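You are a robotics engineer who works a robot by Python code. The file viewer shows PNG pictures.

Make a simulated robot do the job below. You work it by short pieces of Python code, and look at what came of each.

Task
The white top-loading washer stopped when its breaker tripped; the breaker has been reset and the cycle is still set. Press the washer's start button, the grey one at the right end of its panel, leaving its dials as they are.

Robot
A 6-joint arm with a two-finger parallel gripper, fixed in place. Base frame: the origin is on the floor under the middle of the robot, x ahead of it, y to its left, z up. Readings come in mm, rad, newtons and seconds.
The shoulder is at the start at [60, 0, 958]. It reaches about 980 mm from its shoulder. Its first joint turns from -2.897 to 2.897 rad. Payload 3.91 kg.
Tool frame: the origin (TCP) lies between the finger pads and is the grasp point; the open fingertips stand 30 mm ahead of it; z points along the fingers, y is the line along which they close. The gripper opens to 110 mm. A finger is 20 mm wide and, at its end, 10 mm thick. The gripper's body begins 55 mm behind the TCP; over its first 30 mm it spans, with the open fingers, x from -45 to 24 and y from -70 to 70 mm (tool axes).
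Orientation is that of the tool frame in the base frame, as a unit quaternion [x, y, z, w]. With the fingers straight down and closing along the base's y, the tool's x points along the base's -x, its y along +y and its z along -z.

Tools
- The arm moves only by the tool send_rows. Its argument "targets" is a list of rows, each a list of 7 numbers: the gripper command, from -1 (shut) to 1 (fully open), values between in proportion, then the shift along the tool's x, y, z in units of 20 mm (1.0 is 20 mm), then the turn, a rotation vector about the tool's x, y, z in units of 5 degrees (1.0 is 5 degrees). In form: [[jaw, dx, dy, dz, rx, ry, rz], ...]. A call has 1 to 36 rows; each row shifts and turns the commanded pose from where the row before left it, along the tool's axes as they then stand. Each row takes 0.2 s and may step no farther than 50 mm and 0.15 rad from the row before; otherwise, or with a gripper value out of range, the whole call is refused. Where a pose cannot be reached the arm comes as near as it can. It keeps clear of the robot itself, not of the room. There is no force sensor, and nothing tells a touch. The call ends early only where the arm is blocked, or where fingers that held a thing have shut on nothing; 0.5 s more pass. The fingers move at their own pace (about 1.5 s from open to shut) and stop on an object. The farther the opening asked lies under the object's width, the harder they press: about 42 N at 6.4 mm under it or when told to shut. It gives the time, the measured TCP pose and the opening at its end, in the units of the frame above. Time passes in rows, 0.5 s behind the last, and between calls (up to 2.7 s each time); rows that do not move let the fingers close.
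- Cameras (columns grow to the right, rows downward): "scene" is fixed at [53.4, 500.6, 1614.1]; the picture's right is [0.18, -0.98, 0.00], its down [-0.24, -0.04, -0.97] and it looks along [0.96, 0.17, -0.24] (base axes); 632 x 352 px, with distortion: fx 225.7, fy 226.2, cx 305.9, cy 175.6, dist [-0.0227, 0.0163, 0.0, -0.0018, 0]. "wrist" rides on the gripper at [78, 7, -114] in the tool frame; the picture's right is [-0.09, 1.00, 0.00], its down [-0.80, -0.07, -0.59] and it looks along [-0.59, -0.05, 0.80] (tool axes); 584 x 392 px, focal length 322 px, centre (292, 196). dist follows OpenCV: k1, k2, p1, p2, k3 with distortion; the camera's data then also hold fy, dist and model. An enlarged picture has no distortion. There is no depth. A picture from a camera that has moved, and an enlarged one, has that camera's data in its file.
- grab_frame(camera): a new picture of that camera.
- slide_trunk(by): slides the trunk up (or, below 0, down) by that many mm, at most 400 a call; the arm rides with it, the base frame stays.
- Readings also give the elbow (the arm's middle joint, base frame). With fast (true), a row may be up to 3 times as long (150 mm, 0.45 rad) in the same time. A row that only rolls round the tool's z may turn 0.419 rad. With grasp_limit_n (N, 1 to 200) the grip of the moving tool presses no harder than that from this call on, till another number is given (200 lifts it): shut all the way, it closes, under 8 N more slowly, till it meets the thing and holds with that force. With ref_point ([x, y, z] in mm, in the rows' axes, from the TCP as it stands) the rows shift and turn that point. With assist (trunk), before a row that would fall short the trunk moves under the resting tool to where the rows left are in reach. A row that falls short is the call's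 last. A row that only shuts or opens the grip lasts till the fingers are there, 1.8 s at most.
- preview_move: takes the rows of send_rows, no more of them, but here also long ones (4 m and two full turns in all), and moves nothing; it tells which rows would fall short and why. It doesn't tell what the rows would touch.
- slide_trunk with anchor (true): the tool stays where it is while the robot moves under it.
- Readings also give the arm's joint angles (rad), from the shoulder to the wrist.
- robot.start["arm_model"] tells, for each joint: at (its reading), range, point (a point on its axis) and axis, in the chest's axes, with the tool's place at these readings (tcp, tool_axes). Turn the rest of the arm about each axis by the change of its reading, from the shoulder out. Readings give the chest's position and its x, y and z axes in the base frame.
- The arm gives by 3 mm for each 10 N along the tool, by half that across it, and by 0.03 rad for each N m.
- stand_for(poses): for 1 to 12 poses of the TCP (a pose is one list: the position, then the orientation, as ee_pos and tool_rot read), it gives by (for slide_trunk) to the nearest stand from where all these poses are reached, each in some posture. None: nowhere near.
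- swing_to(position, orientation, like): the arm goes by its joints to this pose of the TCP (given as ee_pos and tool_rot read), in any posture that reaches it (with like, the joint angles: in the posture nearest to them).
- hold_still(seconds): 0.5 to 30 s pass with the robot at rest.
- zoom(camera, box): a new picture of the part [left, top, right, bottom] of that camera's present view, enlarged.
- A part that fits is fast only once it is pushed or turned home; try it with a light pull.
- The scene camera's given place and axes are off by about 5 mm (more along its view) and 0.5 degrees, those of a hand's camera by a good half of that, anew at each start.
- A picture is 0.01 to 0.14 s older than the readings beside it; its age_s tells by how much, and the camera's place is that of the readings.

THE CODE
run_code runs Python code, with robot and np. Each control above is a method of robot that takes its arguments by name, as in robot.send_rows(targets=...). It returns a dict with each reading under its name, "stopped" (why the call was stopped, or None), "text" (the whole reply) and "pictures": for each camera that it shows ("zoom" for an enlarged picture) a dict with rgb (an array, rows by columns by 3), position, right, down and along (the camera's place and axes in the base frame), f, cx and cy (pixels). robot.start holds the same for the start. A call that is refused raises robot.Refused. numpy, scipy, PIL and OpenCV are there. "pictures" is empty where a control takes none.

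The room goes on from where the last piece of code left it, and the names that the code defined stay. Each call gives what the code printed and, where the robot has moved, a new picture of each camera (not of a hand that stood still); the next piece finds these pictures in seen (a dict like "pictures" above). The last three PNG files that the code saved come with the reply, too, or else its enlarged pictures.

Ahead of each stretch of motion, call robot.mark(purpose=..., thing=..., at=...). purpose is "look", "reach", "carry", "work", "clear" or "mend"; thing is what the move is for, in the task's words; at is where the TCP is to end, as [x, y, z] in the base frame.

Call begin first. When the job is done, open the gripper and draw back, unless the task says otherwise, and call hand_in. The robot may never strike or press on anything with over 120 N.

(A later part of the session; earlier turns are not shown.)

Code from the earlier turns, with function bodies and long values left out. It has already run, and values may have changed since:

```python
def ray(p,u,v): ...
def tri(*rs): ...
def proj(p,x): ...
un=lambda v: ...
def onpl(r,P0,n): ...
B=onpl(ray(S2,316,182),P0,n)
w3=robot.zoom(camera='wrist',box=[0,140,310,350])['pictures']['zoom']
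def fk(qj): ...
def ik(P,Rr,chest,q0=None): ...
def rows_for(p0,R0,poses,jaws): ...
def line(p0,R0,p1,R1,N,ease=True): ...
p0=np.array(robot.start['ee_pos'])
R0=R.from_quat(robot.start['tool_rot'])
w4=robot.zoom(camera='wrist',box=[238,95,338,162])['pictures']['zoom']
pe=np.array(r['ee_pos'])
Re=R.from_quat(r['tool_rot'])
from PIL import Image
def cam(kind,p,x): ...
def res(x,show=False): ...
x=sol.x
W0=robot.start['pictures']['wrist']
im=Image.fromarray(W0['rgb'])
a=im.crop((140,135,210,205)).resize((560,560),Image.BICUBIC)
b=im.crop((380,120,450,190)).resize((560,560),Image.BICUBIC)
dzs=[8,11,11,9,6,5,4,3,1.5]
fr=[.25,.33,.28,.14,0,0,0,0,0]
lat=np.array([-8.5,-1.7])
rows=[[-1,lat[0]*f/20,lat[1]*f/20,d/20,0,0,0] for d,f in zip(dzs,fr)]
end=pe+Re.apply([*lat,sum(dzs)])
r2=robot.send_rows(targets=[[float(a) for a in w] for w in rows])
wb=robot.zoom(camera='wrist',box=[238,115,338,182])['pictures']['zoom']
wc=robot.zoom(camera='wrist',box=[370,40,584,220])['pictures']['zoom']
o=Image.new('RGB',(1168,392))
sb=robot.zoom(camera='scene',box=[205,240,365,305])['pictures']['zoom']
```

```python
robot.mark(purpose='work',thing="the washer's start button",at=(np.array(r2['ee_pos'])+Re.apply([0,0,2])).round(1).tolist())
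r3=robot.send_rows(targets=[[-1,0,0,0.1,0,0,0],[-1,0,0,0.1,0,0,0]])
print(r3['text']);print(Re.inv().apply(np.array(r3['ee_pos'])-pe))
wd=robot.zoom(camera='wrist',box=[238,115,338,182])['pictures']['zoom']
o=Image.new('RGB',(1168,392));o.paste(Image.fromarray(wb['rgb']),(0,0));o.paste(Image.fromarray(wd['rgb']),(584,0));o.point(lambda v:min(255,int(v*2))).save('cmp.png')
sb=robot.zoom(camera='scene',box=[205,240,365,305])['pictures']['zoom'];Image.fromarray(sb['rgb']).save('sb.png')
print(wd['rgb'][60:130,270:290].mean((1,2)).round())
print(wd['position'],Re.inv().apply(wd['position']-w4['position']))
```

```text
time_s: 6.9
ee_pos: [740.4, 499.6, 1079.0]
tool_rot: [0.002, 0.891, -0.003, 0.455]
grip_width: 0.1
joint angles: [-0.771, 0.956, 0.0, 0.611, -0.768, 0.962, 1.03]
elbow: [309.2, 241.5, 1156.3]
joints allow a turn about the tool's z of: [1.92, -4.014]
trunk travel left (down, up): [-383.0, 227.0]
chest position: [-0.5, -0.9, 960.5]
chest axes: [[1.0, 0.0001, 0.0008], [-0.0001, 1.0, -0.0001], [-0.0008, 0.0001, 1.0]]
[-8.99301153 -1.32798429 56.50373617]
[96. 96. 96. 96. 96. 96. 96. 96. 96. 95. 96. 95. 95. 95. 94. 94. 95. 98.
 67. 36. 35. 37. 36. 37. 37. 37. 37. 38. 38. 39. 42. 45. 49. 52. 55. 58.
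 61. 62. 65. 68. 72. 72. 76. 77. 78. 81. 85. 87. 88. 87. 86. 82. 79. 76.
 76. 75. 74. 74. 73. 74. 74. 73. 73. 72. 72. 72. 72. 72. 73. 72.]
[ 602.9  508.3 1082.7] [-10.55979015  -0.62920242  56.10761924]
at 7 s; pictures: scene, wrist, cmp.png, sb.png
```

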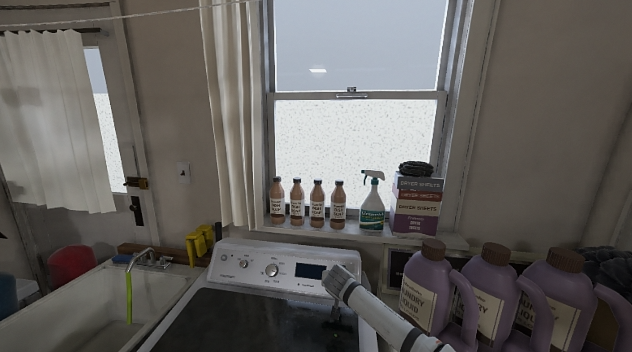

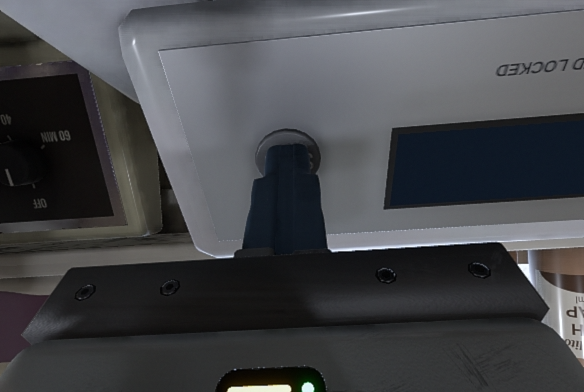

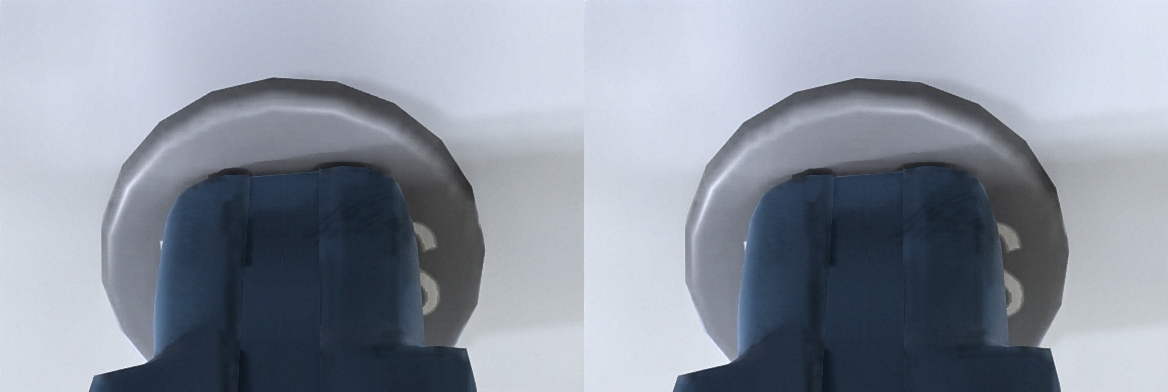

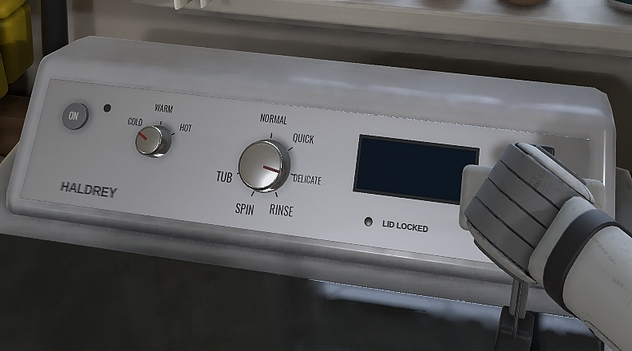

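```python
dz=[-10,-16,-20,-22,-22,-20,-14,-8];jw=[-1,-1,1,1,1,1,1,1]
robot.mark(purpose='clear',thing="the washer's start button",at=(np.array(r3['ee_pos'])+Re.apply([0,0,sum(dz)+6])).round(1).tolist())
r4=robot.send_rows(targets=[[j,0,0,d/20,0,0,0] for d,j in zip(dz,jw)])
print(r4['text'])
sb=robot.zoom(camera='scene',box=[195,225,385,331])
wz=robot.zoom(camera='wrist',box=[200,0,584,200])
```

```text
time_s: 8.9
ee_pos: [636.8, 499.2, 1153.4]
tool_rot: [0.001, 0.889, -0.002, 0.458]
grip_width: 110.0
joint angles: [-0.887, 0.658, 0.0, 0.965, -0.855, 0.998, 1.176]
elbow: [232.5, 213.8, 1250.9]
joints allow a turn about the tool's z of: [1.745, -4.189]
trunk travel left (down, up): [-383.0, 227.0]
chest position: [-1.1, 0.2, 960.7]
chest axes: [[1.0, 0.0001, -0.0006], [-0.0001, 1.0, -0.0004], [0.0006, 0.0004, 1.0]]
at 9 s; pictures: scene, wrist, 038_zoom.png, 039_zoom.png
```

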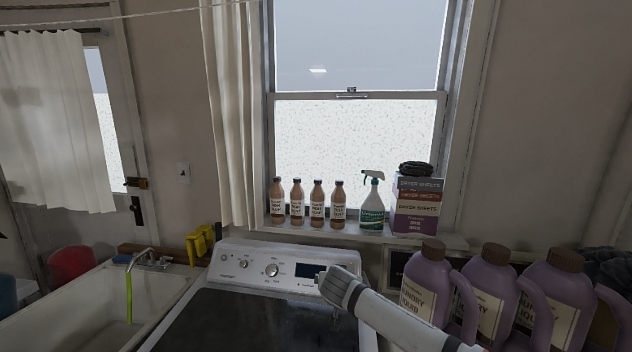

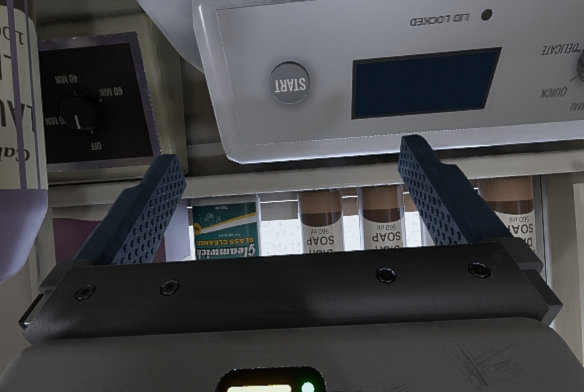

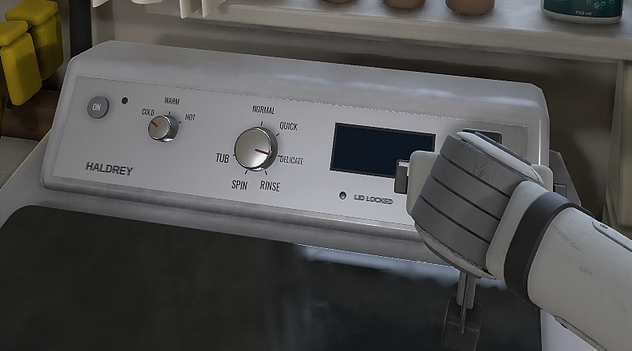

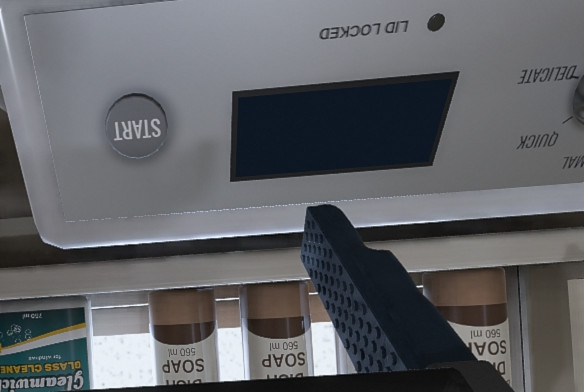

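```python
we=robot.zoom(camera='wrist',box=[240,50,340,117])['pictures']['zoom']
prof=we['rgb'][45:110,270:290].mean((1,2));print(list(zip(range(45,110),prof.round().astype(int).tolist())))
nn=un([-np.cos(x[12]),x[13],np.sin(x[12])]);Pp=B+nn*x[14]
up=un(np.array([0,0,1.])-nn*nn[2])
def height(p,v0,v1,inset):
    a=onpl(ray(p,280,v0),Pp,nn)
    b=onpl(ray(p,280,v1),a+up*inset,up)
    return round((b-a)@nn,2)
for ins in (0.5,1,1.5): print(ins,height(w4,57.4,87.5,ins),height(wd,78,108,ins))
sf=robot.zoom(camera='scene',box=[205,240,335,300])
```

```text
[(45, 128), (46, 128), (47, 128), (48, 128), (49, 127), (50, 127), (51, 126), (52, 126), (53, 126), (54, 125), (55, 126), (56, 126), (57, 125), (58, 123), (59, 122), (60, 120), (61, 117), (62, 115), (63, 114), (64, 115), (65, 87), (66, 62), (67, 51), (68, 49), (69, 49), (70, 48), (71, 47), (72, 47), (73, 46), (74, 46), (75, 50), (76, 55), (77, 63), (78, 68), (79, 72), (80, 76), (81, 80), (82, 84), (83, 87), (84, 91), (85, 95), (86, 99), (87, 100), (88, 99), (89, 98), (90, 98), (91, 98), (92, 98), (93, 98), (94, 98), (95, 97), (96, 97), (97, 98), (98, 98), (99, 98), (100, 98), (101, 98), (102, 98), (103, 97), (104, 97), (105, 97), (106, 97), (107, 97), (108, 98), (109, 98)]
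0.5 6.9 4.34
1 5.72 3.34
1.5 4.54 2.34
at 9 s; pictures: 041_zoom.png, 042_zoom.png
```

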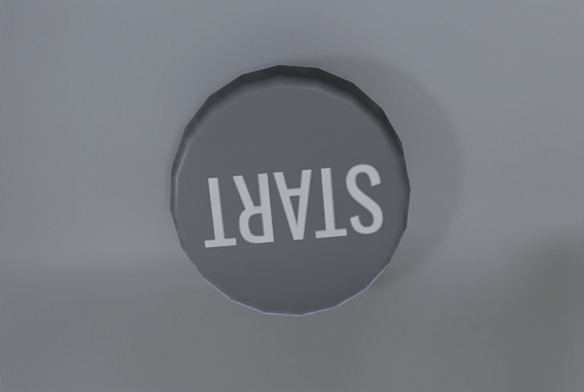

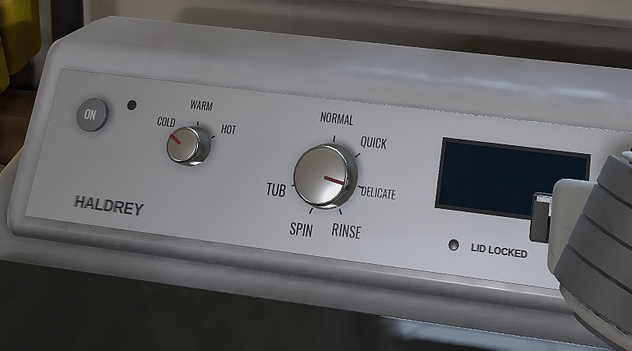

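```python
for ins in (0.5,1,1.5): print(ins,height(w4,57.4,87.5,ins),height(wd,78,108,ins),height(we,65,87,ins))
```

```text
0.5 6.9 4.34 8.23
1 5.72 3.34 6.49
1.5 4.54 2.34 4.75
at 9 s; pictures: none, as the robot has not moved
```

Request:
hand_in()

```text
Handed in.
```

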